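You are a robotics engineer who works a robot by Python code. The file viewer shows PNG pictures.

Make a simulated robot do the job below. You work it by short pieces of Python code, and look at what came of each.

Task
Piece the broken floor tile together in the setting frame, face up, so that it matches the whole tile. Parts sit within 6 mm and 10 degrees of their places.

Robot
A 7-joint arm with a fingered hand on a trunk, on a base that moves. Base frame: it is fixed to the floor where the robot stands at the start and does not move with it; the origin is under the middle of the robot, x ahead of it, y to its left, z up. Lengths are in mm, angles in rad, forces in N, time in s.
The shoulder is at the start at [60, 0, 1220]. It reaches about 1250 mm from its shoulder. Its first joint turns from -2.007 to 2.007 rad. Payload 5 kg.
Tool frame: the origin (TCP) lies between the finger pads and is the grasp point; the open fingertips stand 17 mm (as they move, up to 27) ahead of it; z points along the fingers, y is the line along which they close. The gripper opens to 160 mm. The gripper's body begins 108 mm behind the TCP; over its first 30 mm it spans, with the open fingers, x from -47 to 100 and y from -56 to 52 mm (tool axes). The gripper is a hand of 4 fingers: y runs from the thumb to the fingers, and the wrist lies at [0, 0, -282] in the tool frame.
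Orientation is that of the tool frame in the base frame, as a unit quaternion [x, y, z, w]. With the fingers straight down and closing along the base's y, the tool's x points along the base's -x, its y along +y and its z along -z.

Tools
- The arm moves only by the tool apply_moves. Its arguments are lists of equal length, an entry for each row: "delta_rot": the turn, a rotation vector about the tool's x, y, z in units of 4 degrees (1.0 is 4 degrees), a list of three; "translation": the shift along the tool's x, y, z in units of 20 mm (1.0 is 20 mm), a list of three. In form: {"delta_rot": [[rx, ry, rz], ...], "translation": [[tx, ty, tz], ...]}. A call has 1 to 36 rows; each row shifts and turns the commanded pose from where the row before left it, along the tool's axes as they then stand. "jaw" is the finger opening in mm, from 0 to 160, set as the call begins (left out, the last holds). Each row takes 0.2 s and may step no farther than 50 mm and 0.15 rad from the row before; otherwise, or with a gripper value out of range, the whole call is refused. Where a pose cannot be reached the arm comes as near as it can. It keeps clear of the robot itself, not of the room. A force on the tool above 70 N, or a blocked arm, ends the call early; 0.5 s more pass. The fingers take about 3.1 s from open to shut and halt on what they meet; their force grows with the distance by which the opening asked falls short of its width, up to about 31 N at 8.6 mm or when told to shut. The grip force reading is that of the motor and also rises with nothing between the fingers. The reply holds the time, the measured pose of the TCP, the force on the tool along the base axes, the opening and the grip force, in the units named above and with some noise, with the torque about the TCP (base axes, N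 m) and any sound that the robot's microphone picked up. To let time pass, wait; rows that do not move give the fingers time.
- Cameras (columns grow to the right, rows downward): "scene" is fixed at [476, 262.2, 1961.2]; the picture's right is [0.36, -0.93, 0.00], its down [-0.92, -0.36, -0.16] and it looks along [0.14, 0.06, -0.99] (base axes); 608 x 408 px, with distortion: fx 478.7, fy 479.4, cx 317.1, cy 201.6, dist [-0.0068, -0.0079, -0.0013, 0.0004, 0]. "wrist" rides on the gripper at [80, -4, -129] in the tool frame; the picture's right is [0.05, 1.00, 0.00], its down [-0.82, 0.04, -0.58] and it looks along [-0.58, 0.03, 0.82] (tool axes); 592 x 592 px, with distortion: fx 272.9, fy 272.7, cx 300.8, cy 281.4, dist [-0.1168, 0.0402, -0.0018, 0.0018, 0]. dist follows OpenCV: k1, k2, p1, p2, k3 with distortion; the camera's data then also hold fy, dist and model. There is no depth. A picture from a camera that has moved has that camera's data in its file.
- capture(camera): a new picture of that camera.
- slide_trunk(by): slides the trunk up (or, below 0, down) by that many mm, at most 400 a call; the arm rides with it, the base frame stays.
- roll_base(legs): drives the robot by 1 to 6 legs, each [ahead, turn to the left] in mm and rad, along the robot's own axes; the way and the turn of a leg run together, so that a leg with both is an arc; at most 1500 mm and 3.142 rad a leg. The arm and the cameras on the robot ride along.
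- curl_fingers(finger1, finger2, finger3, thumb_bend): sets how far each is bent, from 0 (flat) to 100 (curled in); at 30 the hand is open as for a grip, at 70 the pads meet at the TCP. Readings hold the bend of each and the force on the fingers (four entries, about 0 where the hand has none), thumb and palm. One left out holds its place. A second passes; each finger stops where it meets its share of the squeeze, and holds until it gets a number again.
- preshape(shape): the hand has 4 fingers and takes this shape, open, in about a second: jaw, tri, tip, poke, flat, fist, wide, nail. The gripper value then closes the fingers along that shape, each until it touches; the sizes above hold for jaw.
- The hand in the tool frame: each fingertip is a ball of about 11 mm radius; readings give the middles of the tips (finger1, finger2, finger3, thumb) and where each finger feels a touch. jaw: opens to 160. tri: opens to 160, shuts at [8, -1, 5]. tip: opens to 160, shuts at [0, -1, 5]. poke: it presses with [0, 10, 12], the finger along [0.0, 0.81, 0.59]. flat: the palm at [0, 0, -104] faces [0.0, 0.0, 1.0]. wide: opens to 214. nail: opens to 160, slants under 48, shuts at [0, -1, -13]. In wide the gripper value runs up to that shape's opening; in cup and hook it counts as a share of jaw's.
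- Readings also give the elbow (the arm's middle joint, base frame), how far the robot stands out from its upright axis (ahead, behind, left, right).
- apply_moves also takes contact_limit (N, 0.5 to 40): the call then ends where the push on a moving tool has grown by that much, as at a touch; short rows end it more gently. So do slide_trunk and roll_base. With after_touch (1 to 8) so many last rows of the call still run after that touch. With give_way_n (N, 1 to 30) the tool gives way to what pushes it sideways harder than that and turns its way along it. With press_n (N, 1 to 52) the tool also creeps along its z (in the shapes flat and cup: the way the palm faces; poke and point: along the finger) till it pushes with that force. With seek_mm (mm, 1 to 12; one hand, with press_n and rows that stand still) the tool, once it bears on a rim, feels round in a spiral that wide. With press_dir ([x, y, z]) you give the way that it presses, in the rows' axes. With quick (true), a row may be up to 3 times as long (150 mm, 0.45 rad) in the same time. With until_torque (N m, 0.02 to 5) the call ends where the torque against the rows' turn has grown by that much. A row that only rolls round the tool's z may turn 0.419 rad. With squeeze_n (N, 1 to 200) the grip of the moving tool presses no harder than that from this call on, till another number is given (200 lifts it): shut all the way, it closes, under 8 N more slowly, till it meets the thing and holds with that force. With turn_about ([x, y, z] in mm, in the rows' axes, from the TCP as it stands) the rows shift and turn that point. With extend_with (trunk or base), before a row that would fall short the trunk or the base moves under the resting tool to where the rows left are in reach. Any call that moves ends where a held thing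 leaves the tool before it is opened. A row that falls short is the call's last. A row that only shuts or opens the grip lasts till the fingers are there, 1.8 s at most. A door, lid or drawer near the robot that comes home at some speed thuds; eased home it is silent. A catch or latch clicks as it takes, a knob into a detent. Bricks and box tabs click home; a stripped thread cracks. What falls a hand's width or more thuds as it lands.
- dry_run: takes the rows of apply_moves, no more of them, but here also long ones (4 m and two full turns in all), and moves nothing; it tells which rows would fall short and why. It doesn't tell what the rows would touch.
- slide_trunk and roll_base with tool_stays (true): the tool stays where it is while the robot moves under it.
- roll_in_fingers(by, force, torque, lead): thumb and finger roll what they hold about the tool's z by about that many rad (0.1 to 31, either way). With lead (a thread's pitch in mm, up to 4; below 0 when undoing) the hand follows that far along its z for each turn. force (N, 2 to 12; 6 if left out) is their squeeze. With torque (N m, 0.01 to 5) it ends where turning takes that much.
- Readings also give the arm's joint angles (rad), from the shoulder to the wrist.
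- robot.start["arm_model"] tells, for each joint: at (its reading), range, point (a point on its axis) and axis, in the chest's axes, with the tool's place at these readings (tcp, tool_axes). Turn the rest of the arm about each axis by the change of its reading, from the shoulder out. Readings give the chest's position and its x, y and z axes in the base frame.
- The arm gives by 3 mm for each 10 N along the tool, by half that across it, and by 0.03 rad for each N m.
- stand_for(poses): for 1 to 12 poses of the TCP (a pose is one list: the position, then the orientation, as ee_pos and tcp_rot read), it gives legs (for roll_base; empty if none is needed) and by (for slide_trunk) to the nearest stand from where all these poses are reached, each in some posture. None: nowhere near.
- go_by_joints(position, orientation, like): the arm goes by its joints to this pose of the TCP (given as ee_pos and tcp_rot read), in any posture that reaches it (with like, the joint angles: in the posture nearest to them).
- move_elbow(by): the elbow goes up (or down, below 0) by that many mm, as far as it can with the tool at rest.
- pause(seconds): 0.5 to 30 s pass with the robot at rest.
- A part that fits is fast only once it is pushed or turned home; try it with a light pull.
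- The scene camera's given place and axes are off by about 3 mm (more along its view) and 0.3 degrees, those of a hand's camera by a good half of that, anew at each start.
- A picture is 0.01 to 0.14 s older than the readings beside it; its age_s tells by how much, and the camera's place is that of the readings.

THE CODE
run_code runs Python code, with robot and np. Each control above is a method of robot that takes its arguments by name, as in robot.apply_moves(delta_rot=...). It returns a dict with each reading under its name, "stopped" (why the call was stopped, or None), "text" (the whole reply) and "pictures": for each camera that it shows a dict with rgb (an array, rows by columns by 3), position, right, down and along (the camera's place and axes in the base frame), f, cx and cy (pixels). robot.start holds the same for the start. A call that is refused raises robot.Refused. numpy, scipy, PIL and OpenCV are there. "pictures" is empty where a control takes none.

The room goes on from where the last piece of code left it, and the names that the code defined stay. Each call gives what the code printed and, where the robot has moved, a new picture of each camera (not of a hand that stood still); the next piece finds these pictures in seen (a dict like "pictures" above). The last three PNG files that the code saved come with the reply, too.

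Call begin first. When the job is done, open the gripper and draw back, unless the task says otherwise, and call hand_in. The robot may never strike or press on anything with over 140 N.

Request:
begin()

```text
The code runs in /workdir/runs/start0.
time_s: 0.0
ee_pos: [335.2, 543.5, 1091.3]
tcp_rot: [0.0, 1.0, -0.001, -0.001]
force: [0.1, -1.1, 0.1]
wrist_torque: [0.0, 0.05, -0.06]
opening: 159.9
gripper_force: 0.0
shape: jaw
bend: [30.0, 30.0, 30.0, 30.0]
finger forces: [0.0, 0.0, 0.1, 0.0, 0.1, 0.0]
fingertips: [[30.2, 89.8, 6.7], [0.4, 90.3, 6.9], [-29.9, 90.4, 6.6], [0.4, -92.1, 3.7]]
joint angles: [-0.908, 0.433, 0.241, 1.904, -0.138, 0.82, -0.349]
elbow: [203.7, 203.4, 1659.5]
trunk travel left (down, up): [-575.0, 415.0]
robot x, y, heading: [-2.5, -0.7, -0.001]
stands out: [394.0, 310.0, 646.0, 350.0]
chest position: [0.6, -0.1, 1219.5]
chest axes: [[1.0, 0.0, 0.0], [0.0, 1.0, -0.0003], [0.0, 0.0003, 1.0]]
at 0 s; pictures: scene, wrist
```

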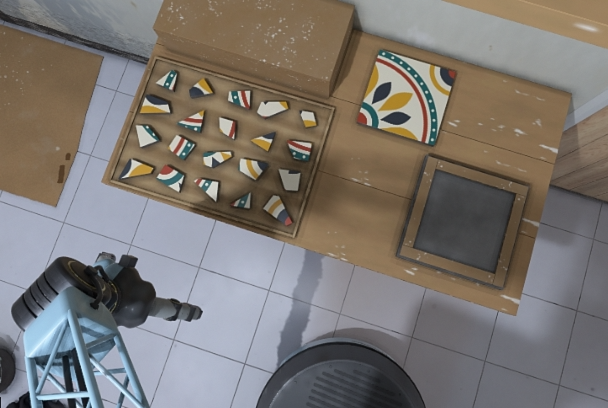

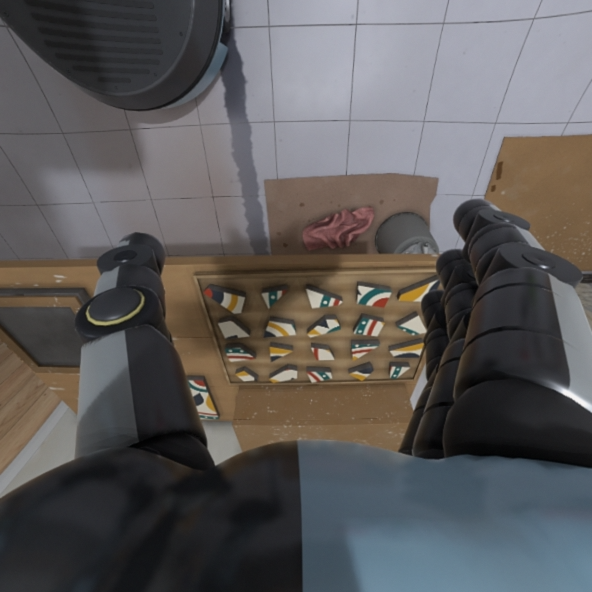

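```python
import numpy as np, cv2, os, json, time
from PIL import Image
print(robot.start.keys())
for k,v in robot.start.items():
    if k not in('pictures','text'): print(k, v)
for c,p in robot.start['pictures'].items():
    print(c, {k:(v if k!='rgb' else v.shape) for k,v in p.items()})
print(os.listdir('.'))
im=robot.start['pictures']['scene']['rgb']
Image.fromarray(im).resize((608*3,408*3),Image.LANCZOS).save('s.png')
```

```text
dict_keys(['stopped', 'text', 'time_s', 'ee_pos', 'tcp_rot', 'force', 'wrist_torque', 'opening', 'gripper_force', 'shape', 'bend', 'finger forces', 'fingertips', 'joint angles', 'elbow', 'trunk travel left (down, up)', 'robot x, y, heading', 'stands out', 'chest position', 'chest axes', 'pictures', 'arm_model'])
stopped None
time_s 0.0
ee_pos [335.2, 543.5, 1091.3]
tcp_rot [0.0, 1.0, -0.001, -0.001]
force [0.1, -1.1, 0.1]
wrist_torque [0.0, 0.05, -0.06]
opening 159.9
gripper_force 0.0
shape jaw
bend [30.0, 30.0, 30.0, 30.0]
finger forces [0.0, 0.0, 0.1, 0.0, 0.1, 0.0]
fingertips [[30.2, 89.8, 6.7], [0.4, 90.3, 6.9], [-29.9, 90.4, 6.6], [0.4, -92.1, 3.7]]
joint angles [-0.908, 0.433, 0.241, 1.904, -0.138, 0.82, -0.349]
elbow [203.7, 203.4, 1659.5]
trunk travel left (down, up) [-575.0, 415.0]
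robot x, y, heading [-2.5, -0.7, -0.001]
stands out [394.0, 310.0, 646.0, 350.0]
chest position [0.6, -0.1, 1219.5]
chest axes [[1.0, 0.0, 0.0], [0.0, 1.0, -0.0003], [0.0, 0.0003, 1.0]]
arm_model {'at': [-0.90827, 0.43249, 0.24068, 1.90415, -0.13718, 0.82065, -0.34941], 'range': [[-1.95477, 1.95477], [-0.31416, 2.70526], [-2.56563, 2.56563], [0.03491, 2.56563], [-2.86234, 2.86234], [-2.00713, 2.00713], [-3.00197, 3.00197]], 'point': [[60.0, -0.3, -99.9], [60.0, -0.3, 0.1], [98.6, 49.1, 136.1], [204.0, 200.9, 435.8], [256.5, 327.6, 366.6], [335.0, 543.1, 153.0], [335.0, 543.1, 83.0]], 'axis': [[0.0, 0.0003, -1.0], [-0.7884, 0.6151, 0.0001], [0.2578, 0.3302, 0.908], [-0.8988, 0.4268, 0.1], [0.2506, 0.6875, -0.6816], [-0.9396, 0.3424, -0.0001], [0.0002, 0.0002, -1.0]], 'slides': [False, False, False, False, False, False, False], 'tcp': [335.0, 543.1, -128.7], 'tool_axes': [[-1.0, 0.0, -0.0002], [0.0, 1.0, 0.0002], [0.0002, 0.0002, -1.0]]}
scene {'position': array([ 476. ,  262.2, 1961.2]), 'right': array([ 0.3639, -0.9314,  0.    ]), 'down': array([-0.9201, -0.3595, -0.1553]), 'along': array([ 0.1446,  0.0565, -0.9879]), 'f': 478.7, 'cx': 317.1, 'cy': 201.6, 'fy': 479.4, 'dist': array([-0.0068, -0.0079, -0.0013,  0.0004,  0.    ]), 'model': 'radial', 'age_s': 0.099, 'rgb': (408, 608, 3)}
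wrist {'position': array([ 254.6,  539.8, 1218.3]), 'right': array([-5.230e-02,  9.987e-01,  4.000e-04]), 'down': array([0.8156, 0.0425, 0.5771]), 'along': array([ 0.5763,  0.0305, -0.8167]), 'f': 272.9, 'cx': 300.8, 'cy': 281.4, 'fy': 272.7, 'dist': array([-0.1168,  0.0402, -0.0018,  0.0018,  0.    ]), 'model': 'radial', 'age_s': 0.113, 'rgb': (592, 592, 3)}
['now.json', '.link', '.new', '.mark', '.shown', 'printed.txt', 'pics']
at 0 s; pictures: s.png
```

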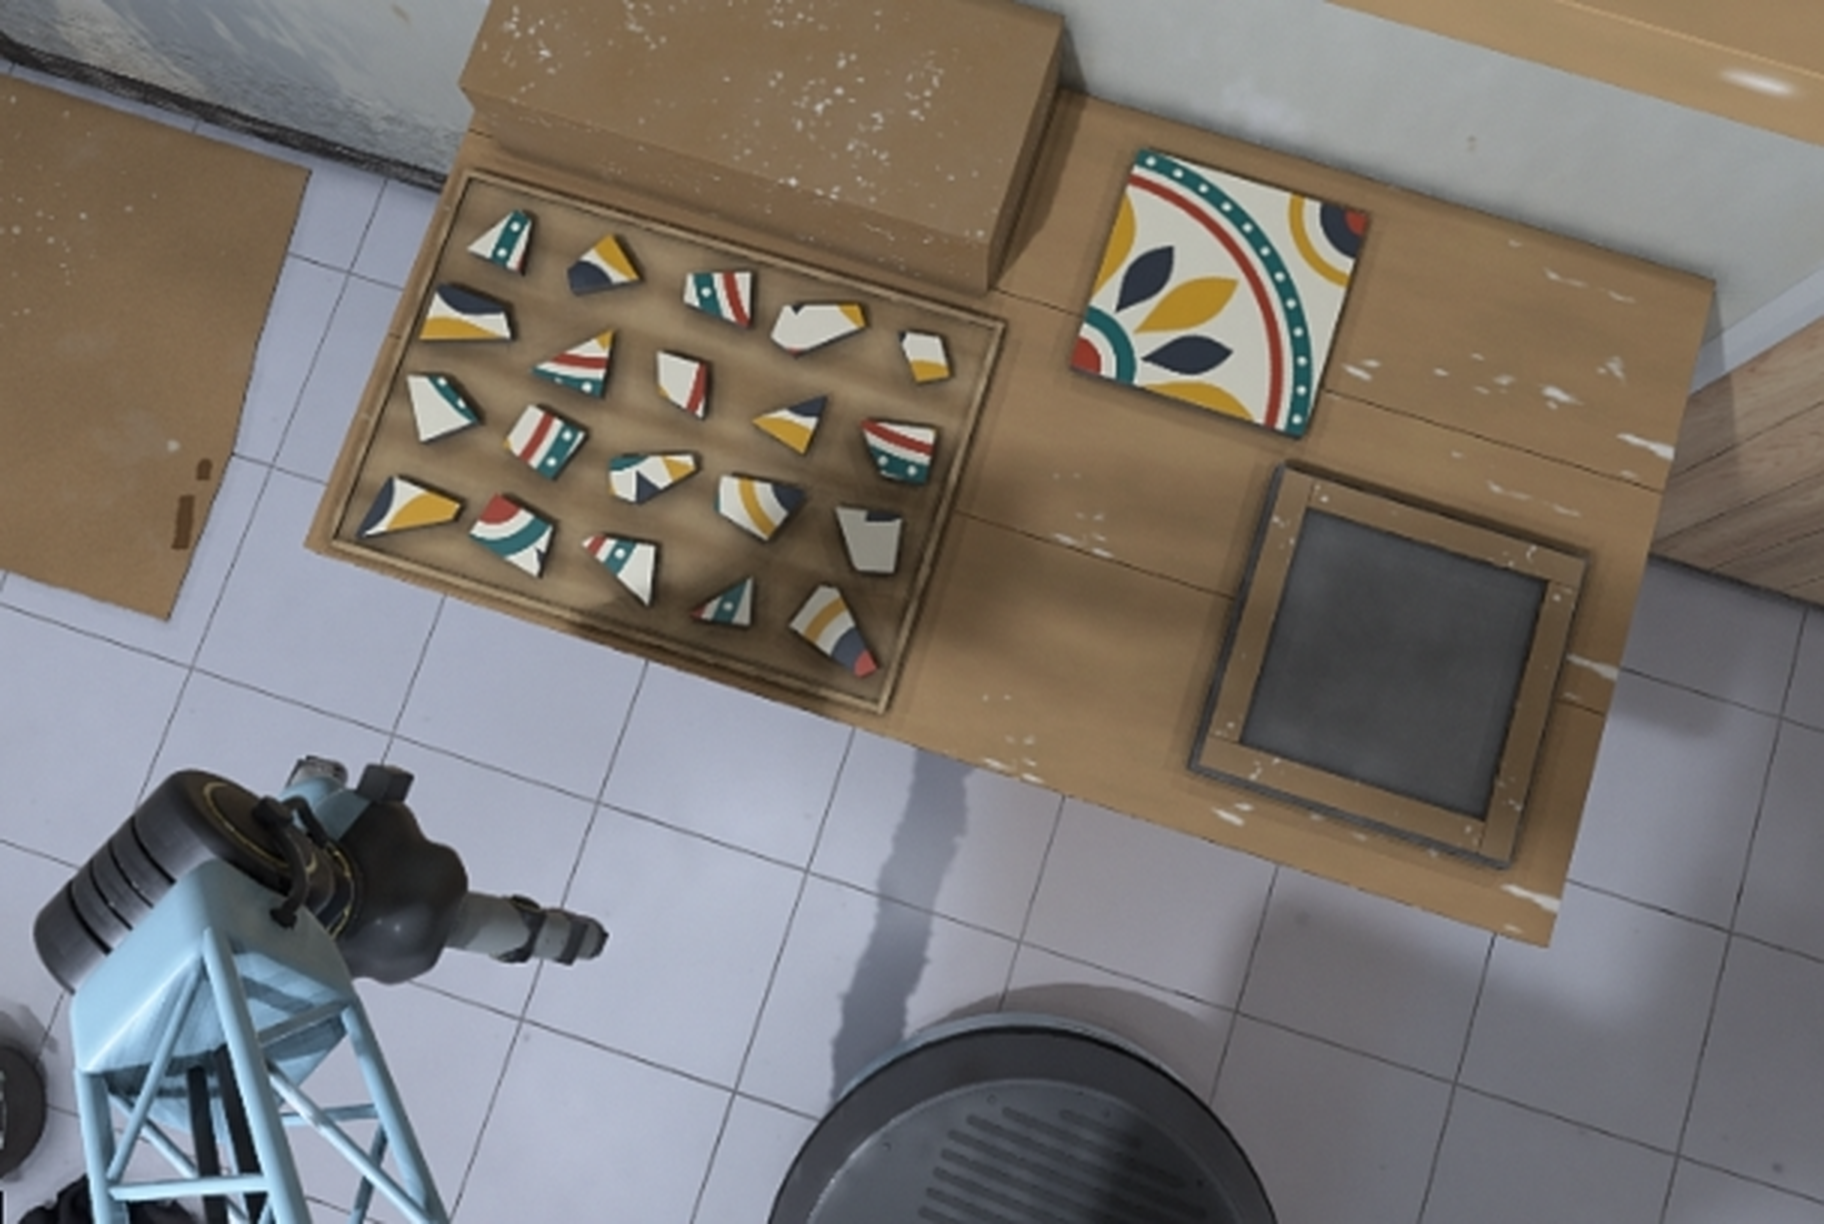

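```python
lib = r'''
import numpy as np, cv2, os, json, time, pickle
from PIL import Image, ImageDraw
from scipy.spatial.transform import Rotation as Rot
def Kof(p): return np.array([[p['f'],0,p['cx']],[0,p['fy'],p['cy']],[0,0,1.]])
def Rof(p):
    M=np.stack([p['right'],p['down'],p['along']],1); u,s,vt=np.linalg.svd(M); return u@vt
def rays(p,uv):
    uv=np.asarray(uv,float).reshape(-1,1,2)
    n=cv2.undistortPointsIter(uv,Kof(p),np.asarray(p['dist'],float),None,None,(3,50,1e-9)).reshape(-1,2)
    d=np.c_[n,np.ones(len(n))]@Rof(p).T
    return d/np.linalg.norm(d,axis=1,keepdims=True)
def onplane(p,uv,z):
    d=rays(p,uv); t=(z-p['position'][2])/d[:,2]; return p['position']+d*t[:,None]
def proj(p,X):
    X=np.asarray(X,float).reshape(-1,3); c=(X-p['position'])@Rof(p)
    x=c[:,0]/c[:,2]; y=c[:,1]/c[:,2]; k1,k2,p1,p2,k3=p['dist']; r2=x*x+y*y
    f=1+k1*r2+k2*r2*r2+k3*r2**3
    xd=x*f+2*p1*x*y+p2*(r2+2*x*x); yd=y*f+p1*(r2+2*y*y)+2*p2*x*y
    uv=np.c_[p['f']*xd+p['cx'],p['fy']*yd+p['cy']]
    uv[c[:,2]<=1]=-1e4
    return uv
def tri(obs):
    A=np.zeros((3,3));b=np.zeros(3)
    for p,uv in obs:
        d=rays(p,uv)[0];M=np.eye(3)-np.outer(d,d);A+=M;b+=M@p['position']
    X=np.linalg.solve(A,b)
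    return X,[np.round(proj(p,X)[0]-uv,2) for p,uv in obs]
def ortho(p,z,x0,x1,y0,y1,s=2.0,interp=cv2.INTER_CUBIC):
    # picture: up = +x, left = +y ; pixel (c,r) centre -> x=x1-r/s, y=y1-c/s
    r=np.arange(int(round((x1-x0)*s)));c=np.arange(int(round((y1-y0)*s)))
    C,R=np.meshgrid(c,r);X=np.c_[(x1-R/s).ravel(),(y1-C/s).ravel(),np.full(R.size,z)]
    uv=proj(p,X).astype(np.float32)
    return cv2.remap(p['rgb'],uv[:,0].reshape(R.shape),uv[:,1].reshape(R.shape),interp)
def save(a,n,k=1):
    im=Image.fromarray(np.ascontiguousarray(a).astype(np.uint8))
    if k!=1: im=im.resize((int(im.width*k),int(im.height*k)),Image.LANCZOS)
    im.save(n)
'''
open('lib.py','w').write(lib); exec(lib)
S0=robot.start['pictures']['scene'];W0=robot.start['pictures']['wrist']
save(W0['rgb'][250:430,180:460],'w.png',5)
print(tri([(S0,np.array([884,713])/3-.33),(W0,np.array([195,273]))]))
print(tri([(S0,np.array([864,665])/3-.33),(W0,np.array([209,294]))]))
print(tri([(S0,np.array([1006,318])/3-.33),(W0,np.array([228,383]))]))
```

```text
(array([546.19329137, 350.64843253, 790.17320102]), [array([-0.44, -0.8 ]), array([-0.97, -0.71])])
(array([575.32585625, 379.33345682, 814.93139649]), [array([-0.84, -1.25]), array([-1.63, -1.07])])
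(array([893.41242809, 377.55635186, 796.17081048]), [array([-0.41, -0.43]), array([-0.5 , -0.26])])
at 0 s; pictures: w.png
```

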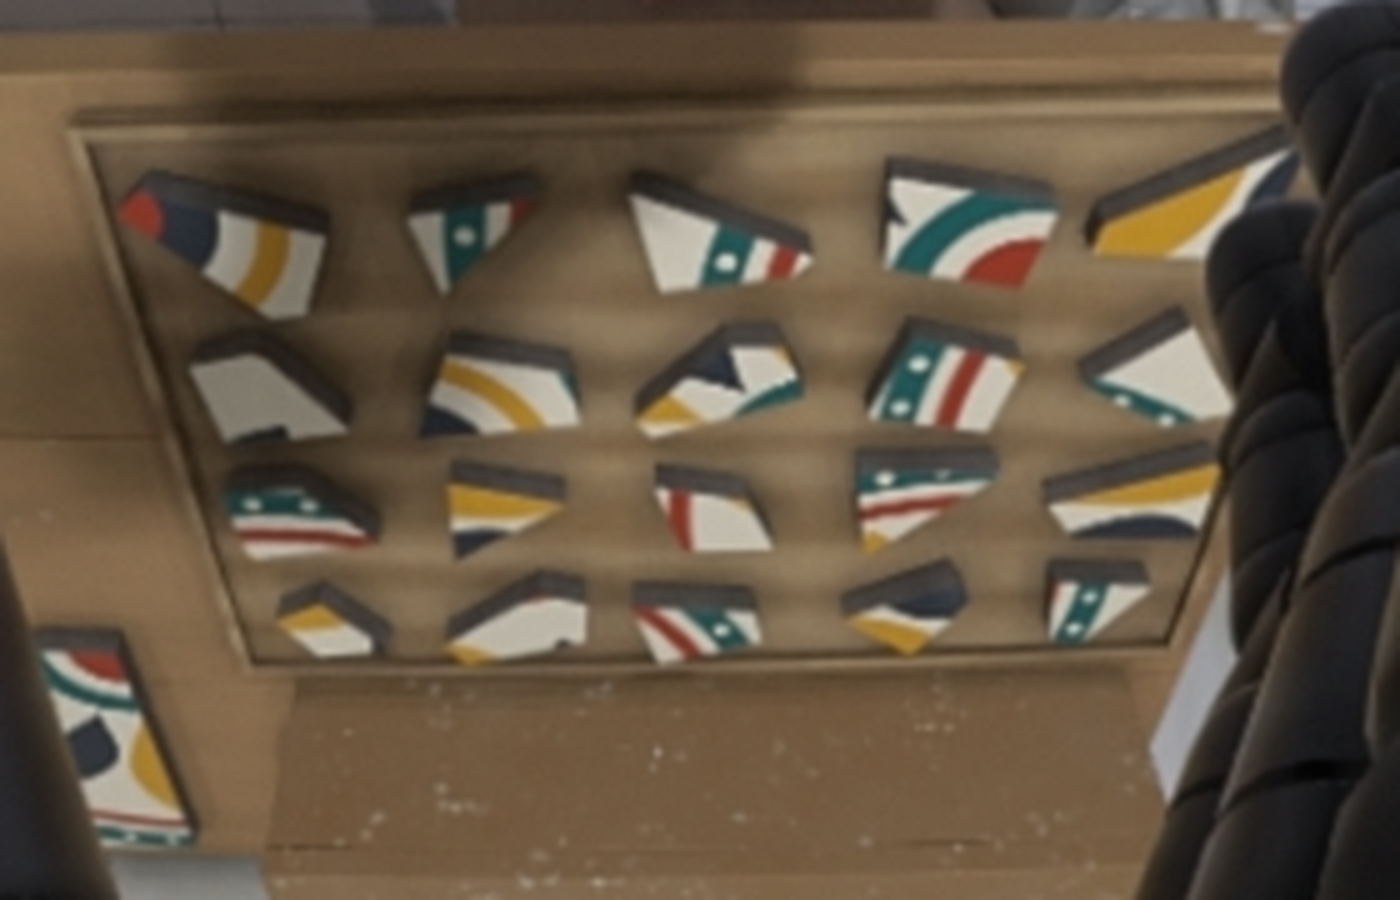

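```python
o=ortho(S0,805,400,1200,-300,950,1.4)
im=Image.fromarray(o);d=ImageDraw.Draw(im)
for x in range(400,1201,100):
    d.line([(0,(1200-x)*1.4),(15,(1200-x)*1.4)],fill='red');d.text((18,(1200-x)*1.4-5),str(x),fill='red')
for y in range(-300,951,100):
    d.line([((950-y)*1.4,0),((950-y)*1.4,15)],fill='red');d.text(((950-y)*1.4,18),str(y),fill='red')
im.save('o.png')
print(onplane(S0,np.array([[1140,150],[1368,212],[1303,436],[1072,367],[1308,507],[1548,580],[1485,820],[1240,742]])/3-.33,805).round(1))
print(tri([(S0,np.array([1072,367])/3-.33),(W0,np.array([180+125/5,250+650/5])-.4)]))
print(tri([(S0,np.array([1140,150])/3-.33),(W0,np.array([180+195/5,250+840/5])-.4)]))
```

```text
[[1071.7  322.2  805. ]
 [1089.7  121.9  805. ]
 [ 883.9  108.9  805. ]
 [ 869.7  308.5  805. ]
 [ 828.5   85.3  805. ]
 [ 842.2 -117.9  805. ]
 [ 638.8 -130.2  805. ]
 [ 626.3   72.8  805. ]]
(array([874.4772895 , 314.2990033 , 800.23086462]), [array([-1.63, -1.88]), array([-2.13, -1.11])])
(array([1075.34712131,  325.48541886,  800.97728934]), [array([-0.92, -0.94]), array([-0.98, -0.48])])
at 0 s; pictures: o.png
```

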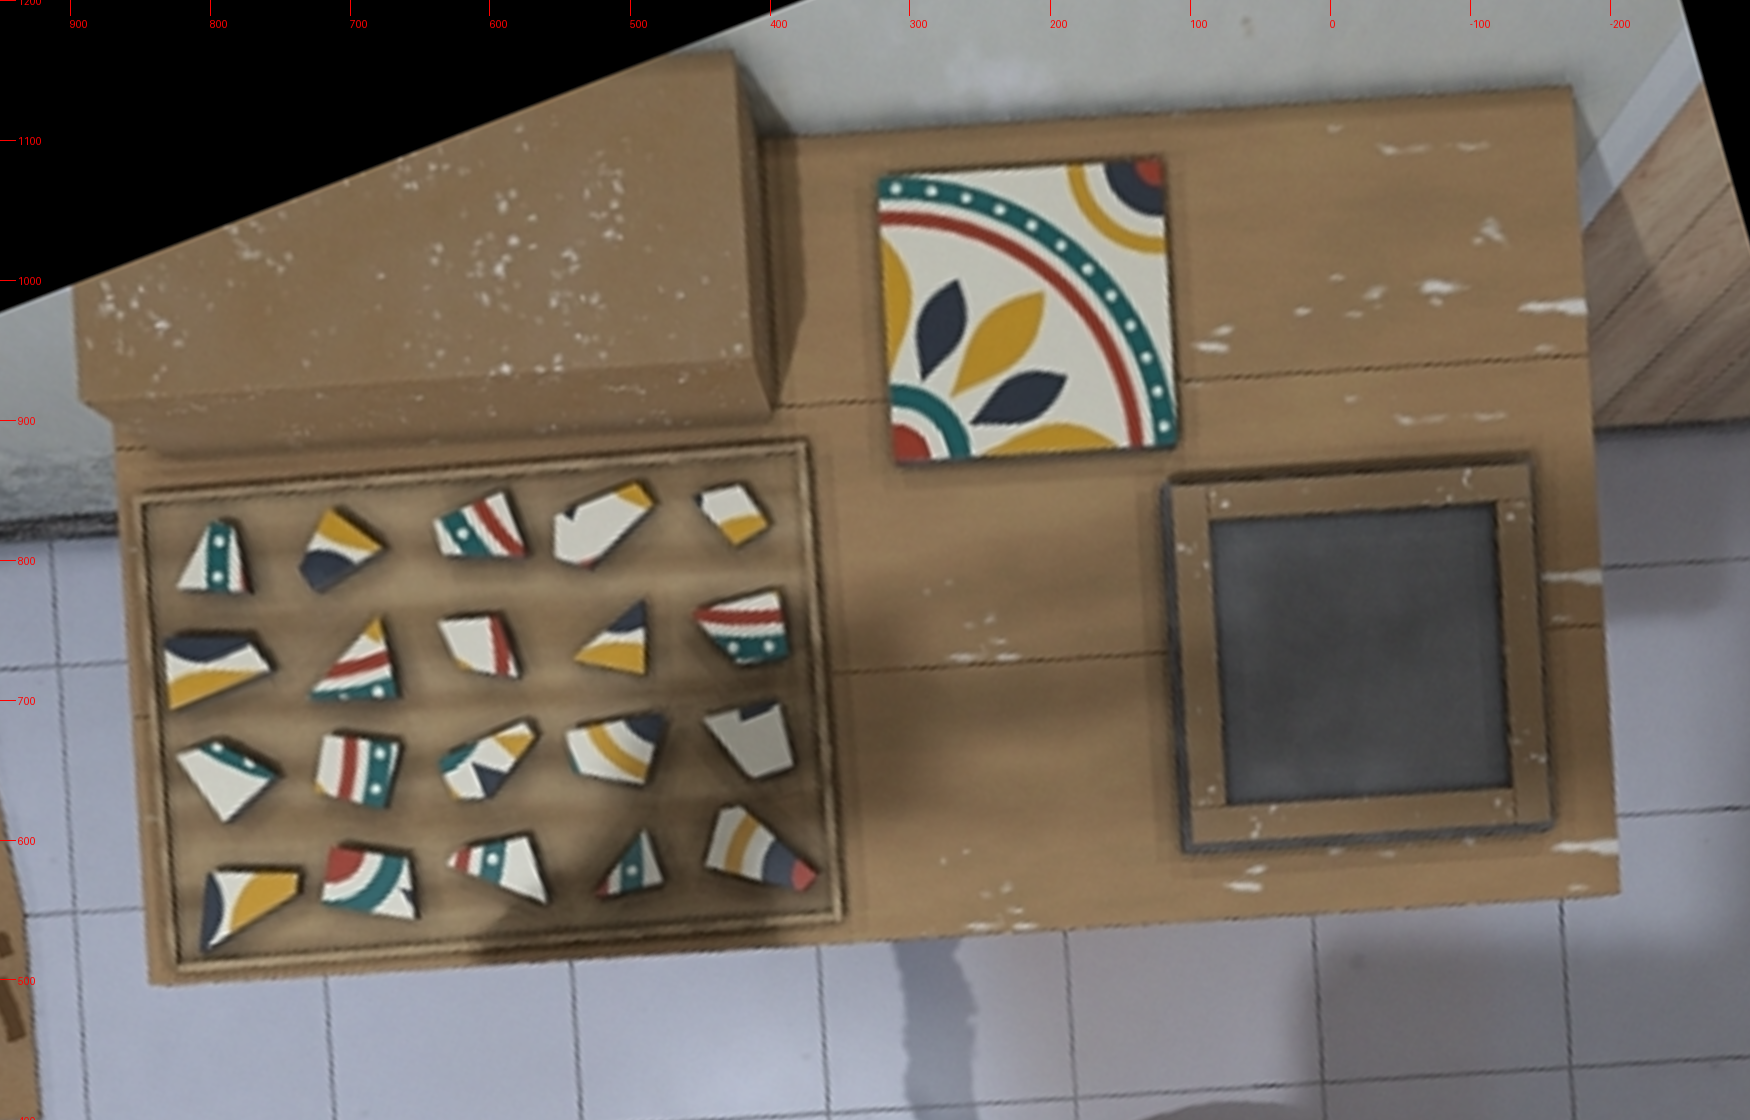

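```python
o=ortho(S0,0,-300,1300,-800,1800,0.4); o2=ortho(W0,0,-300,1300,-800,1800,0.4)
im=Image.fromarray(np.vstack([o,o2]));d=ImageDraw.Draw(im)
for k in (0,640):
  for x in range(-200,1301,200):
    d.text((2,(1300-x)*.4-5+k),str(x),fill='red')
  for y in range(-800,1801,200):
    d.text(((1800-y)*.4,2+k),str(y),fill='red')
im.save('o.png')
for z in (200,300,400): print(z,onplane(S0,[[345,340],[424,408],[257,408]],z).round())
q=[0,1,0,0]
print(robot.stand_for(poses=[[830,810,810]+q,[540,810,810]+q,[850,-120,810]+q,[630,-130,810]+q,[850,420,810]+q]))
```

```text
200 [[ 305.   89.  200.]
 [ 190. -251.  200.]
 [ -23.  293.  200.]]
300 [[ 315.   98.  300.]
 [ 206. -222.  300.]
 [   6.  291.  300.]]
400 [[ 324.  108.  400.]
 [ 222. -193.  400.]
 [  34.  290.  400.]]
{'stopped': None, 'text': 'legs: [[0.0, 0.644], [375.0, 0.0], [0.0, -0.644]]\nby: 0.0', 'legs': [[0.0, 0.644], [375.0, 0.0], [0.0, -0.644]], 'by': 0.0, 'pictures': {}}
at 0 s; pictures: scene, wrist, o.png
```

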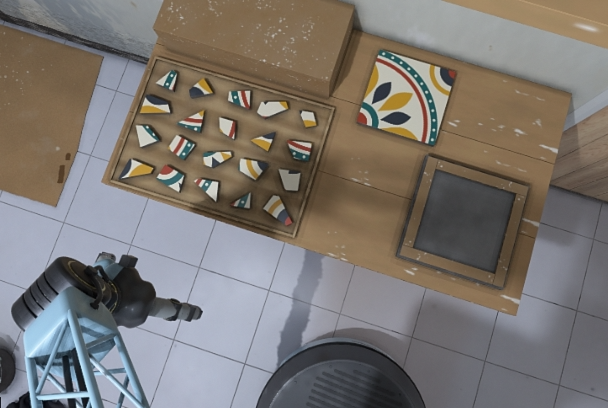

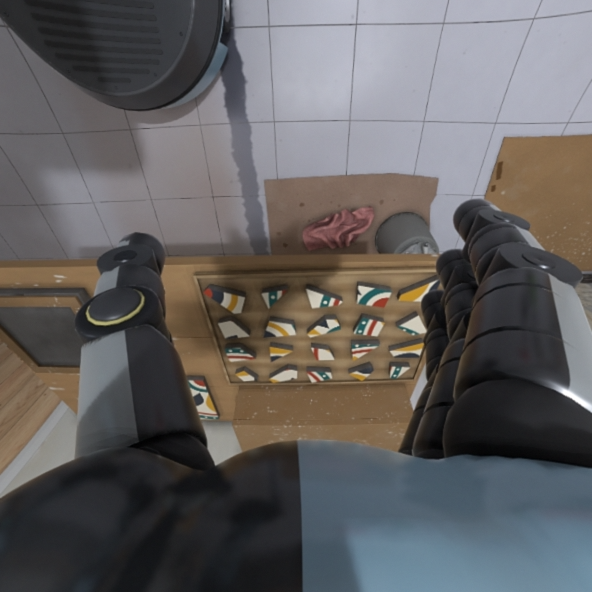

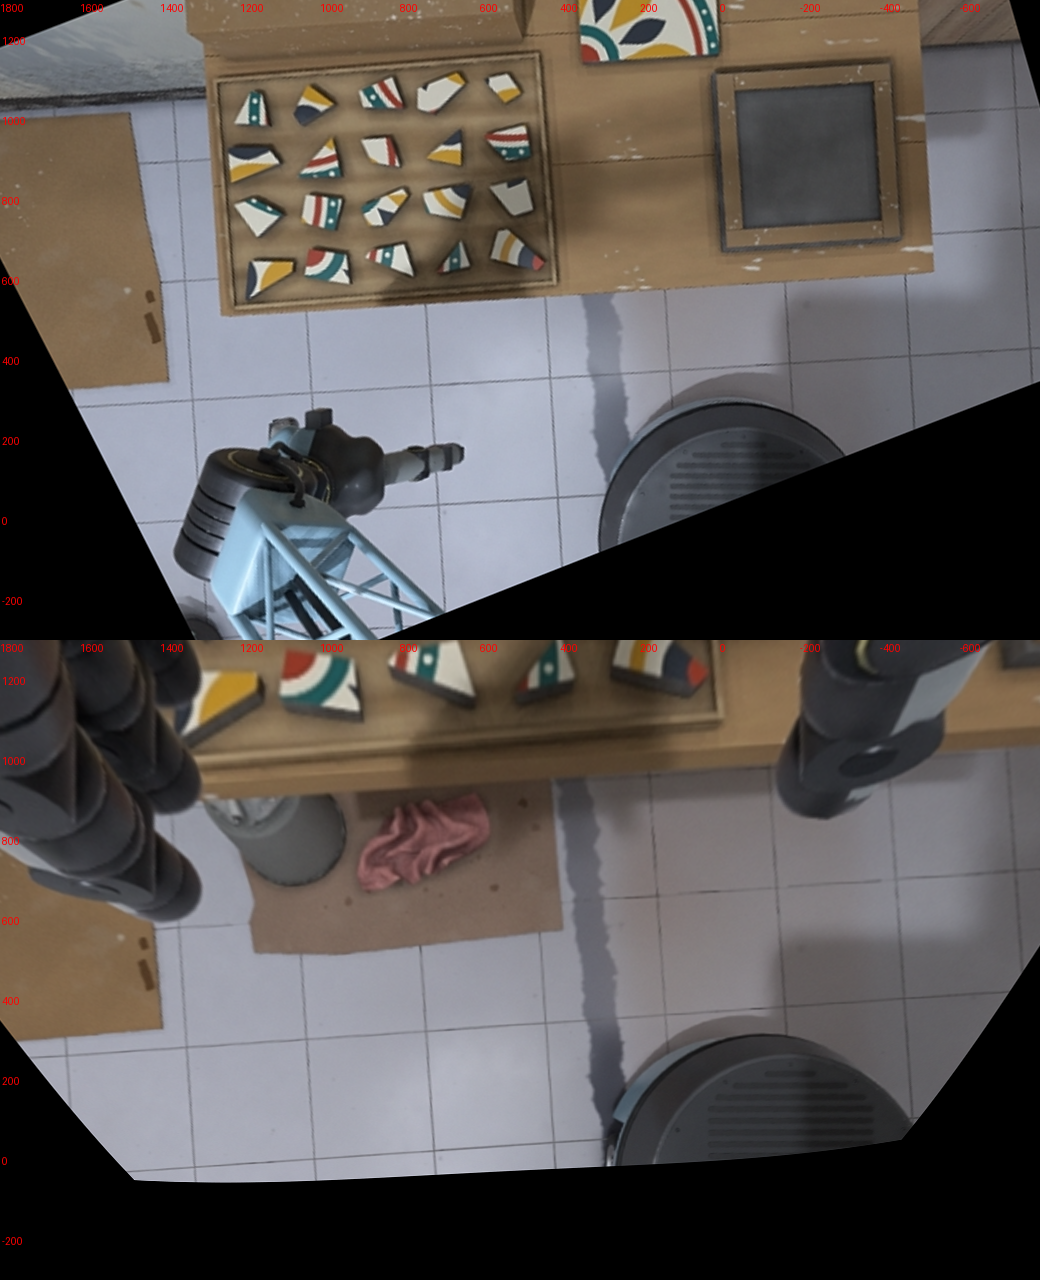

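```python
lib2 = r'''
ST={'r':None}
def upd(r):
    if 'ee_pos' in r: ST['r']=r
    return r
def pose():
    r=ST['r']; return np.array(r['ee_pos'],float),Rot.from_quat(r['tcp_rot'])
def Rdown(yaw_deg=0,tilt_deg=0):
    return Rot.from_euler('z',yaw_deg,degrees=True)*Rot.from_quat([0,1,0,0])*Rot.from_euler('y',tilt_deg,degrees=True)
def yaw_of(R):
    y=R.as_matrix()[:,1]; return np.degrees(np.arctan2(-y[0],y[1]))
def rows_to(p0,R0,p1,R1,step=30,rstep=0.12,nmin=1):
    rv=(R0.inv()*R1).as_rotvec(); dp=np.asarray(p1,float)-p0
    n=max(nmin,int(np.ceil(np.linalg.norm(dp)/step)),int(np.ceil(np.linalg.norm(rv)/rstep)))
    T=[];D=[];R=R0
    for i in range(n):
        T.append((R.inv().apply(dp/n)/20).tolist()); D.append((rv/n/np.radians(4)).tolist()); R=R*Rot.from_rotvec(rv/n)
    return D,T
def brief(r):
    return 't%.1f pos %s yaw %.1f F %s open %.1f gf %.1f stop %s'%(r['time_s'],r['ee_pos'],yaw_of(Rot.from_quat(r['tcp_rot'])),r['force'],r['opening'],r['gripper_force'],r['stopped'])
def goto(p1,R1=None,step=30,rstep=0.12,hold=0,**kw):
    p0,R0=pose()
    if R1 is None: R1=R0
    D,T=rows_to(p0,R0,p1,R1,step,rstep)
    D+=[[0,0,0]]*hold;T+=[[0,0,0]]*hold
    for i in range(0,len(D),36):
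        r=upd(robot.apply_moves(delta_rot=D[i:i+36],translation=T[i:i+36],**kw))
        if r['stopped']: break
    return r
def cap(c='wrist'):
    r=robot.capture(camera=c); upd(r); return r['pictures'][c]
'''
open('lib2.py','w').write(lib2); exec(lib2)
upd(robot.start)
for z in (1200,1400,1600): print(z,onplane(S0,[[443,0],[608,48]],z).round())
r=goto([480,150,1100],Rdown(0))
print(r['text'])
```

```text
1200 [[ 994.  231. 1200.]
 [1013.  -59. 1200.]]
1400 [[ 858.  239. 1400.]
 [ 872.   25. 1400.]]
1600 [[ 722.  248. 1600.]
 [ 731.  110. 1600.]]
time_s: 3.3
ee_pos: [478.0, 150.1, 1099.4]
tcp_rot: [-0.001, 1.0, 0.002, 0.0]
force: [-0.4, 0.1, -0.1]
wrist_torque: [0.01, -0.02, -0.02]
opening: 159.9
gripper_force: 0.1
shape: jaw
bend: [30.0, 30.0, 30.0, 30.0]
finger forces: [0.0, 0.1, 0.0, 0.0, 0.0, 0.0]
fingertips: [[29.1, 90.6, 5.6], [-0.4, 89.7, 5.2], [-30.0, 90.1, 6.2], [0.4, -92.1, 3.7]]
joint angles: [-0.258, 0.15, 0.091, 2.3, -0.016, 0.693, -1.213]
elbow: [168.9, 33.9, 1705.7]
joints allow a turn about the tool's z of: [4.363, -1.92]
trunk travel left (down, up): [-575.0, 415.0]
robot x, y, heading: [-2.5, -0.7, -0.001]
stands out: [545.0, 310.0, 350.0, 350.0]
chest position: [0.6, -0.2, 1219.5]
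chest axes: [[1.0, 0.0001, 0.0], [-0.0001, 1.0, -0.0002], [0.0, 0.0002, 1.0]]
at 3 s; pictures: scene, wrist
```

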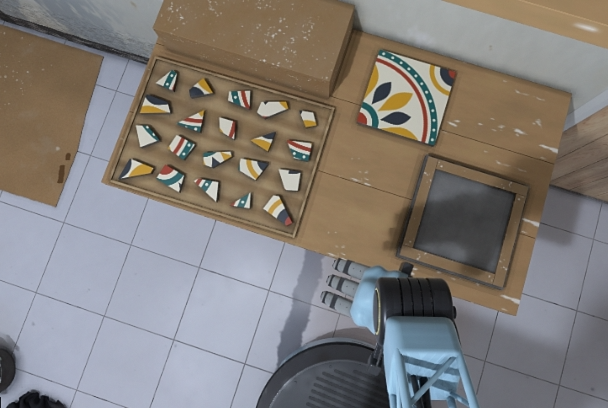

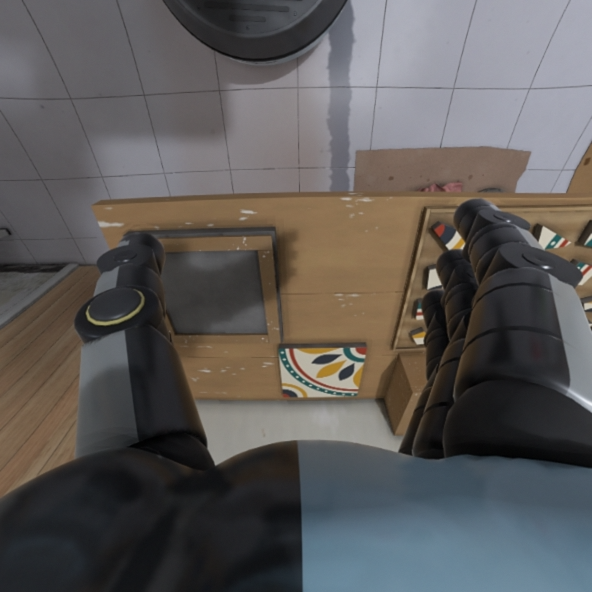

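```python
SC=[cap('scene') for i in range(3)]
r=upd(robot.roll_base(legs=[[0,1.12],[344,0],[0,-1.12+0.06]]))
print(r['text'])
```

```text
time_s: 11.5
ee_pos: [628.4, 466.3, 1098.2]
tcp_rot: [-0.011, 1.0, 0.0, 0.0]
force: [-0.9, 0.1, -0.3]
wrist_torque: [-0.01, 0.04, 0.01]
opening: 159.9
gripper_force: 0.1
shape: jaw
bend: [30.0, 30.0, 30.0, 30.0]
finger forces: [0.1, 0.0, 0.0, 0.1, 0.0, 0.0]
fingertips: [[29.1, 90.6, 5.6], [-0.4, 89.7, 5.2], [-30.0, 90.1, 6.2], [0.4, -92.1, 3.7]]
joint angles: [-0.26, 0.15, 0.091, 2.3, -0.021, 0.693, -1.204]
elbow: [327.8, 340.4, 1706.6]
trunk travel left (down, up): [-575.0, 415.0]
robot x, y, heading: [148.5, 302.9, 0.02]
stands out: [545.0, 310.0, 350.0, 350.0]
chest position: [153.6, 304.7, 1220.0]
chest axes: [[0.9998, 0.0216, -0.0002], [-0.0216, 0.9998, -0.0001], [0.0002, 0.0001, 1.0]]
at 12 s; pictures: scene, wrist
```

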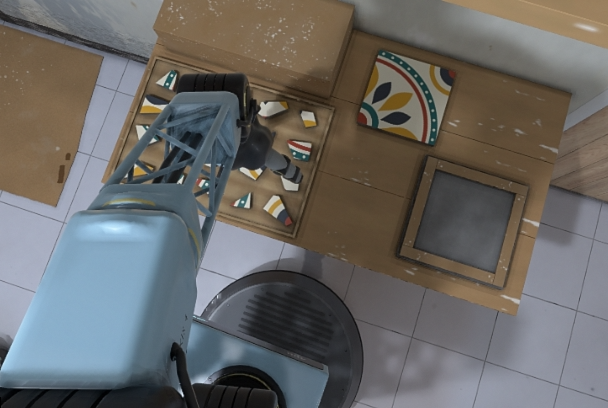

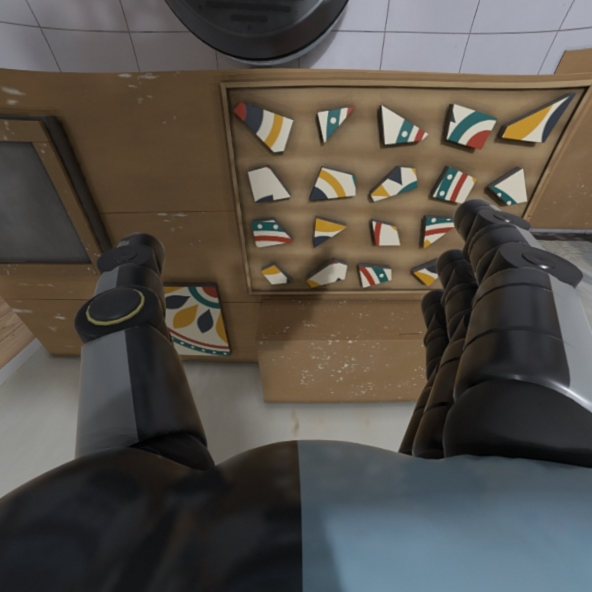

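```python
r=goto([660,230,960],Rdown(0)); print(brief(r))
def jaw(w,n=1,**kw):
    return upd(robot.apply_moves(delta_rot=[[0,0,0]]*n,translation=[[0,0,0]]*n,jaw=w,**kw))
ims=[]
for sh in ('tip','nail'):
    r=upd(robot.preshape(shape=sh)); print(sh,r['fingertips'],r['opening'])
    for w in (80,60,48,40,30,20):
        r=jaw(w,3); print(w,r['opening'],r['fingertips'],r['bend'],r['ee_pos'])
        if w in (60,40,20): ims.append(r['pictures']['wrist']['rgb'])
save(np.vstack([np.hstack(ims[:3]),np.hstack(ims[3:])]),'a.png')
print(r['text'])
```

```text
t14.2 pos [661.7, 228.0, 958.8] yaw -0.0 F [-0.8, -0.4, -0.7] open 159.9 gf 0.1 stop None
tip [[29.9, 123.1, -14.1], [-0.4, 89.7, 5.2], [-30.7, 123.3, -14.6], [0.3, -93.1, 4.1]] 159.9
80 79.9 [[30.2, 124.6, -15.0], [0.2, 50.4, 6.3], [-30.3, 124.3, -15.5], [0.0, -52.7, 3.6]] [1.0, 50.0, 1.0, 50.0] [660.6, 227.9, 960.1]
60 60.0 [[30.2, 124.6, -15.0], [-0.1, 39.5, 5.9], [-30.3, 124.3, -15.5], [-0.2, -41.7, 3.4]] [1.0, 55.0, 1.0, 55.0] [660.6, 227.9, 960.0]
Traceback (most recent call last):
  File "code7", line 9, in <module>
    if w in (60,40,20): ims.append(r['pictures']['wrist']['rgb'])
                                   ~~~~~~~~~~~~~^^^^^^^^^
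KeyError: 'wrist'
at 19 s; pictures: scene, wrist
```

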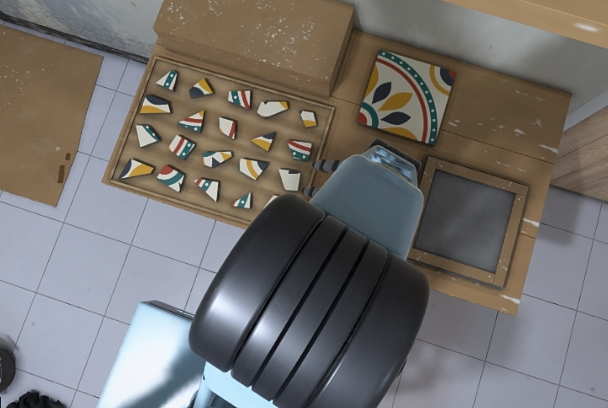

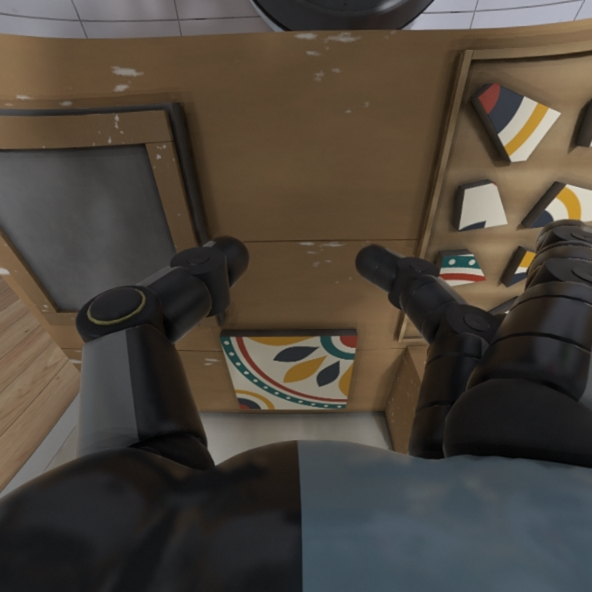

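```python
ims=[]
for sh in ('tip','nail'):
    r=upd(robot.preshape(shape=sh)); print(sh,r['fingertips'],r['opening'])
    for w in (70,60,48,40,30,20):
        r=jaw(w,3); print(w,r['opening'],r['fingertips'][1],r['fingertips'][3],r['bend'],r['ee_pos'],r['tcp_rot'])
        if w in (60,40,20): ims.append(cap()['rgb'])
save(np.vstack([np.hstack(ims[:3]),np.hstack(ims[3:])]),'a.png')
print(r['text'])
```

```text
tip [[30.2, 124.6, -15.0], [0.3, 60.4, 6.1], [-30.3, 124.3, -15.5], [0.3, -62.2, 3.9]] 97.6
70 69.8 [-1.1, 45.1, 5.9] [-0.3, -48.3, 3.8] [2.0, 53.0, 1.0, 52.0] [660.6, 227.9, 960.0] [0.001, 1.0, 0.001, -0.002]
60 60.5 [0.2, 40.2, 6.3] [-0.3, -43.4, 4.1] [2.0, 55.0, 2.0, 55.0] [660.6, 227.9, 960.0] [0.001, 1.0, 0.001, -0.002]
48 48.2 [-0.2, 33.7, 6.1] [-0.2, -35.2, 4.2] [1.0, 58.0, 2.0, 58.0] [660.6, 227.9, 960.0] [0.001, 1.0, 0.001, -0.002]
40 41.2 [-0.6, 30.5, 5.4] [0.7, -33.3, 4.1] [2.0, 60.0, 2.0, 59.0] [660.6, 227.9, 960.0] [0.001, 1.0, 0.001, -0.002]
30 29.3 [-0.6, 26.0, 6.2] [-0.1, -27.9, 4.4] [2.0, 63.0, 1.0, 63.0] [660.6, 227.9, 960.0] [0.001, 1.0, 0.001, -0.002]
20 20.2 [0.0, 20.3, 5.8] [-0.8, -22.4, 3.6] [6.0, 65.0, 1.0, 65.0] [660.6, 227.9, 960.0] [0.001, 1.0, 0.001, -0.002]
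nail [[30.3, 123.5, -15.1], [-0.4, 88.6, 7.8], [-29.4, 124.9, -14.9], [-0.1, -89.1, 6.5]] 159.7
70 70.1 [-0.1, 45.0, 4.2] [1.0, -47.1, 3.2] [2.0, 53.0, 2.0, 51.0] [660.6, 227.9, 960.0] [0.001, 1.0, 0.001, -0.002]
60 59.3 [0.3, 40.4, -2.8] [-0.2, -42.7, -4.7] [2.0, 57.0, 2.0, 43.0] [660.6, 227.9, 960.0] [0.001, 1.0, 0.001, -0.002]
48 48.4 [-0.3, 33.8, -11.8] [-0.4, -36.8, -13.4] [1.0, 62.0, 1.0, 44.0] [660.6, 227.9, 960.0] [0.001, 1.0, 0.001, -0.002]
40 40.9 [-0.3, 30.7, -12.1] [0.8, -33.3, -14.4] [2.0, 64.0, 2.0, 50.0] [660.6, 227.9, 960.0] [0.001, 1.0, 0.001, -0.002]
30 29.9 [-0.1, 25.2, -12.7] [0.1, -26.8, -13.1] [1.0, 68.0, 2.0, 53.0] [660.6, 227.9, 960.0] [0.001, 1.0, 0.001, -0.002]
20 19.4 [-0.4, 21.0, -11.3] [-0.2, -22.0, -13.8] [2.0, 70.0, 2.0, 56.0] [660.6, 227.9, 960.0] [0.001, 1.0, 0.001, -0.002]
time_s: 40.5
ee_pos: [660.6, 227.9, 960.0]
tcp_rot: [0.001, 1.0, 0.001, -0.002]
force: [0.2, 0.7, -0.3]
mean force: [0.02, -0.14, 0.02]
wrist_torque: [-0.01, 0.03, 0.02]
opening: 19.4
gripper_force: 0.0
shape: nail
bend: [2.0, 70.0, 2.0, 56.0]
finger forces: [0.0, 0.0, 0.0, 0.0, 0.0, 0.0]
fingertips: [[30.3, 123.4, -14.5], [-0.4, 21.0, -11.3], [-30.4, 124.3, -14.0], [-0.2, -22.0, -13.8]]
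joint angles: [0.206, 0.429, 0.01, 2.342, -0.01, 0.375, -1.733]
elbow: [454.1, 263.2, 1655.9]
joints allow a turn about the tool's z of: [5.934, -2.443]
trunk travel left (down, up): [-575.0, 415.0]
robot x, y, heading: [148.5, 302.9, 0.022]
stands out: [565.0, 310.0, 350.0, 350.0]
chest position: [153.4, 304.6, 1220.0]
chest axes: [[0.9997, 0.0224, -0.0001], [-0.0224, 0.9997, 0.0], [0.0001, 0.0, 1.0]]
at 41 s; pictures: scene, wrist, a.png
```

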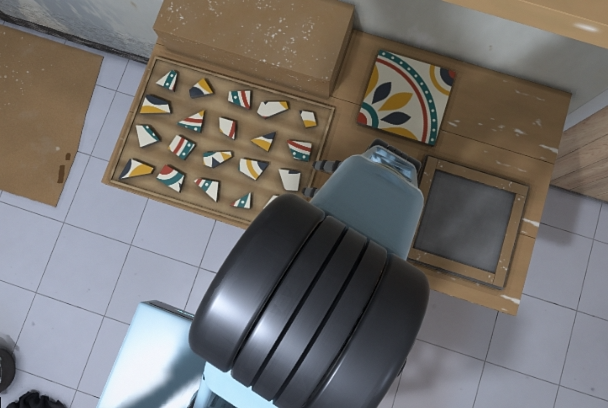

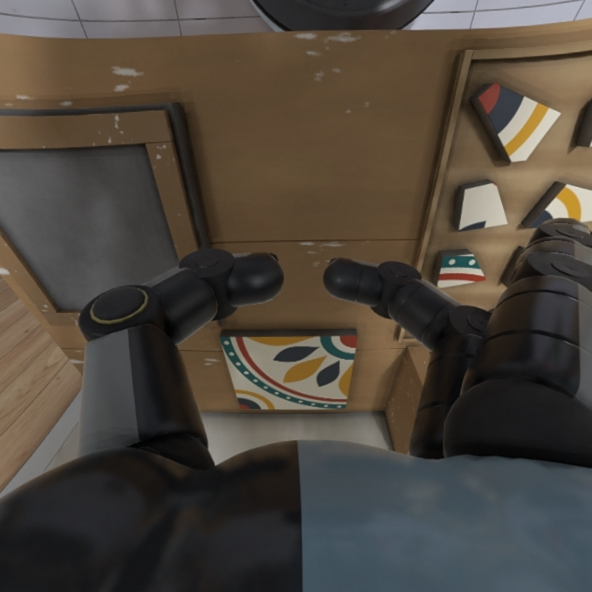

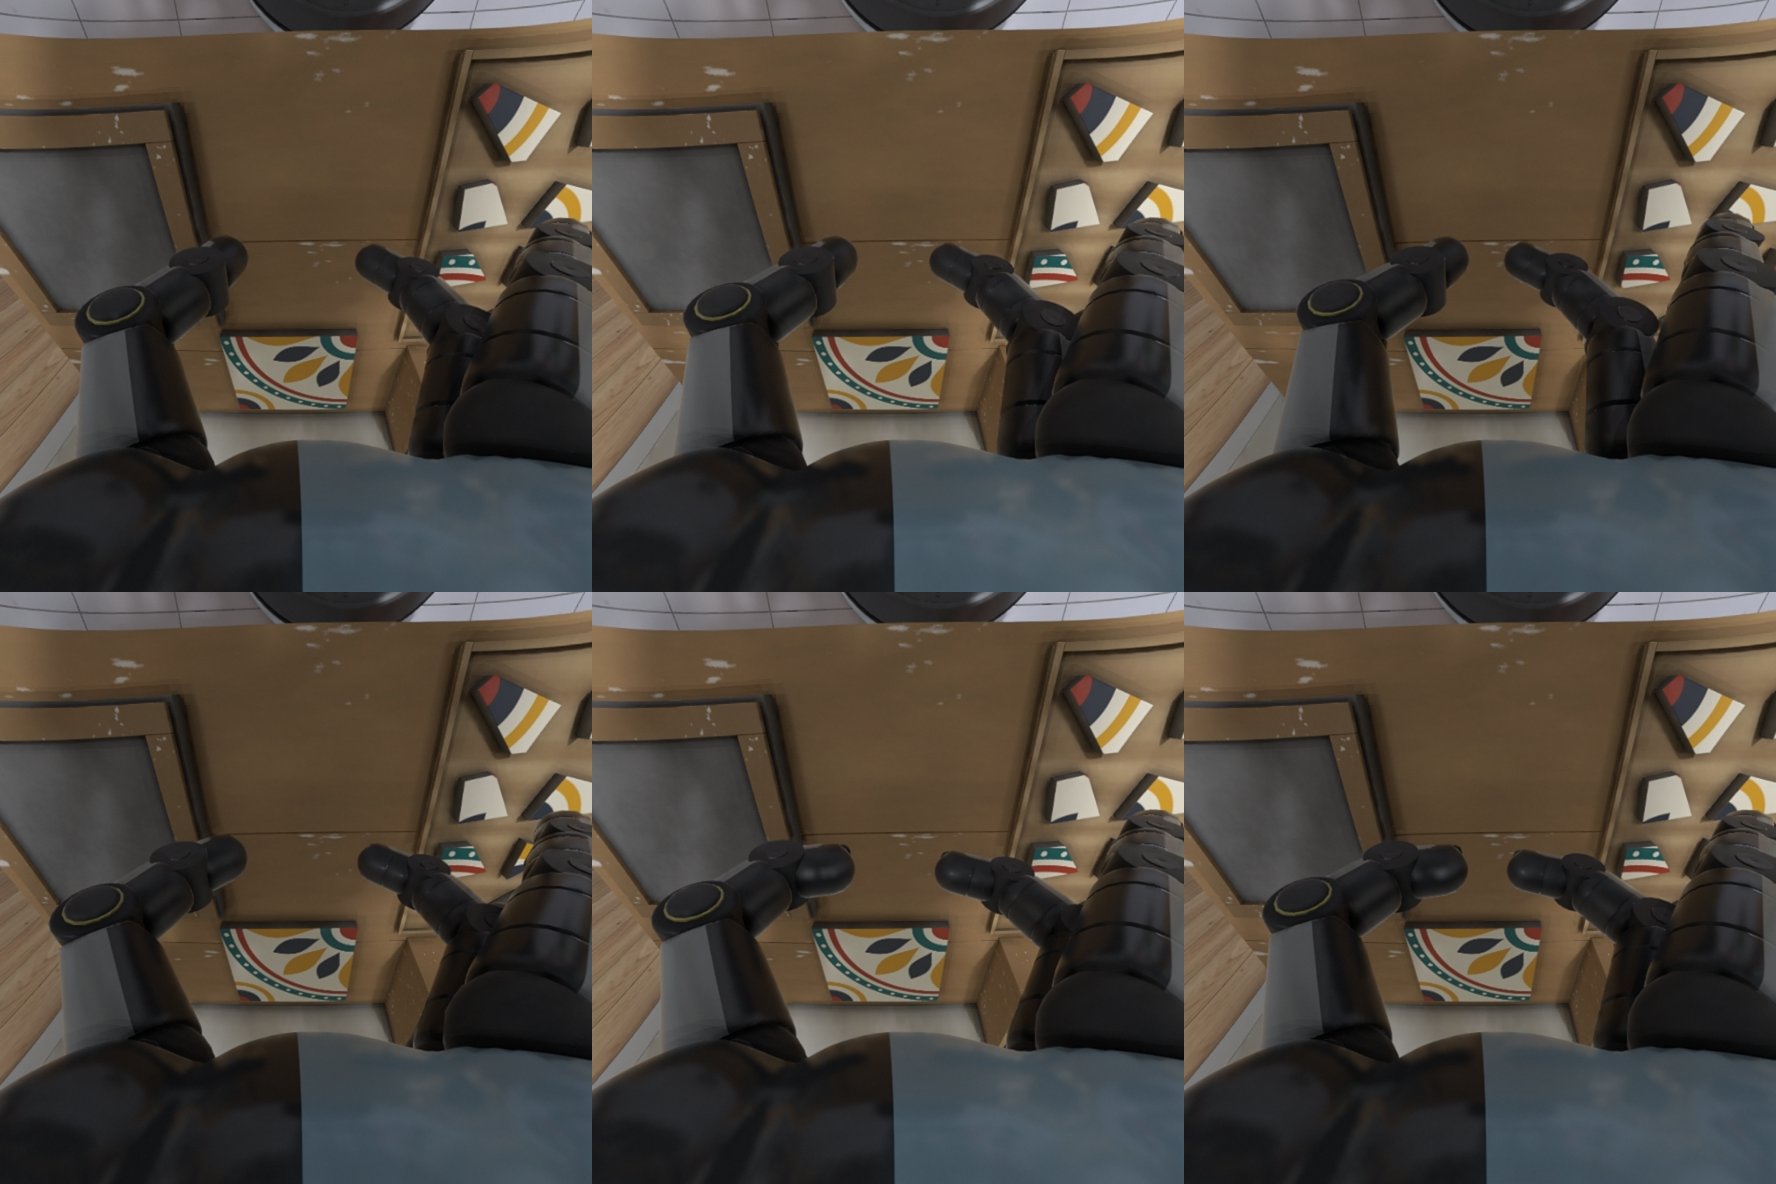

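```python
r=upd(robot.preshape(shape='wide')); r=jaw(214,2)
VIEWS=[]
def still(n=2): return upd(robot.apply_moves(delta_rot=[[0,0,0]]*n,translation=[[0,0,0]]*n))
def snap(tag,n=1):
    r=robot.capture(camera='wrist'); upd(r); p=dict(r['pictures']['wrist'])
    if n>1:
        acc=p['rgb'].astype(np.float32)
        for i in range(n-1): acc+=robot.capture(camera='wrist')['pictures']['wrist']['rgb']
        p['rgb']=np.round(acc/n).astype(np.uint8)
    p['ee']=np.array(ST['r']['ee_pos']);p['q']=np.array(ST['r']['tcp_rot']);p['tag']=tag;p['j']=ST['r']['joint angles'];p['tips']=ST['r']['fingertips']
    VIEWS.append(p);return p
for P,yw in [([720,230,900],0),([800,-20,900],0),([740,-20,890],0),([740,-60,890],-60),([740,20,890],60),([860,215,900],0),([940,215,900],0)]:
    r=goto(P,Rdown(yw),hold=3);p=snap('s1');print(P,brief(r),r['joint angles'],p['ee'],p['position'])
save(np.vstack([np.hstack([v['rgb'] for v in VIEWS[1:4]]),np.hstack([v['rgb'] for v in VIEWS[4:7]])]),'a.png')
print(robot.capture(camera='wrist').keys())
```

```text
[720, 230, 900] t44.2 pos [720.2, 229.6, 899.6] yaw -0.0 F [0.7, -0.3, -0.5] open 213.5 gf 0.1 stop None [0.168, 0.613, -0.007, 2.204, 0.005, 0.319, -1.723] [720.2 229.6 899.6] [ 638.5  226.5 1027.8]
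[800, -20, 900] t46.6 pos [800.2, -17.7, 895.8] yaw -0.0 F [0.4, -0.6, 0.5] open 213.5 gf 0.1 stop None [0.55, 0.787, 0.033, 1.784, -0.038, 0.572, -2.044] [800.2 -17.7 895.8] [ 720.8  -22.7 1023.1]
[740, -20, 890] t48.2 pos [739.8, -19.7, 892.1] yaw 0.0 F [0.6, 0.4, 0.0] open 213.5 gf 0.0 stop None [0.609, 0.733, 0.04, 1.925, -0.054, 0.483, -2.079] [739.8 -19.7 892.1] [ 658.4  -23.8 1020.5]
[740, -60, 890] t50.6 pos [741.0, -60.7, 893.2] yaw -59.7 F [0.4, 0.3, 0.7] open 213.5 gf 0.1 stop None [0.473, 0.768, -0.202, 1.861, 0.272, 0.539, -1.361] [741.  -60.7 893.2] [ 697.9    6.6 1021.3]
[740, 20, 890] t54.9 pos [738.7, 19.2, 888.6] yaw 59.8 F [-0.6, -1.1, -0.1] open 213.5 gf 0.0 stop None [0.761, 0.74, 0.302, 1.981, -0.461, 0.482, -2.717] [738.7  19.2 888.6] [ 702.7  -52.3 1017.3]
[860, 215, 900] t57.6 pos [861.2, 215.1, 902.4] yaw -0.2 F [0.1, -0.3, -0.5] open 213.5 gf 0.0 stop None [0.211, 0.757, 0.059, 1.833, -0.066, 0.552, -1.656] [861.2 215.1 902.4] [ 780.5  209.4 1030.8]
[940, 215, 900] t59.0 pos [939.8, 214.4, 899.3] yaw 0.5 F [0.4, 0.9, -0.1] open 213.5 gf 0.1 stop None [0.188, 0.866, 0.061, 1.593, -0.082, 0.688, -1.641] [939.8 214.4 899.3] [ 860.1  210.4 1029. ]
dict_keys(['stopped', 'text', 'taken', 'pictures'])
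at 59 s; pictures: scene, wrist, a.png
```

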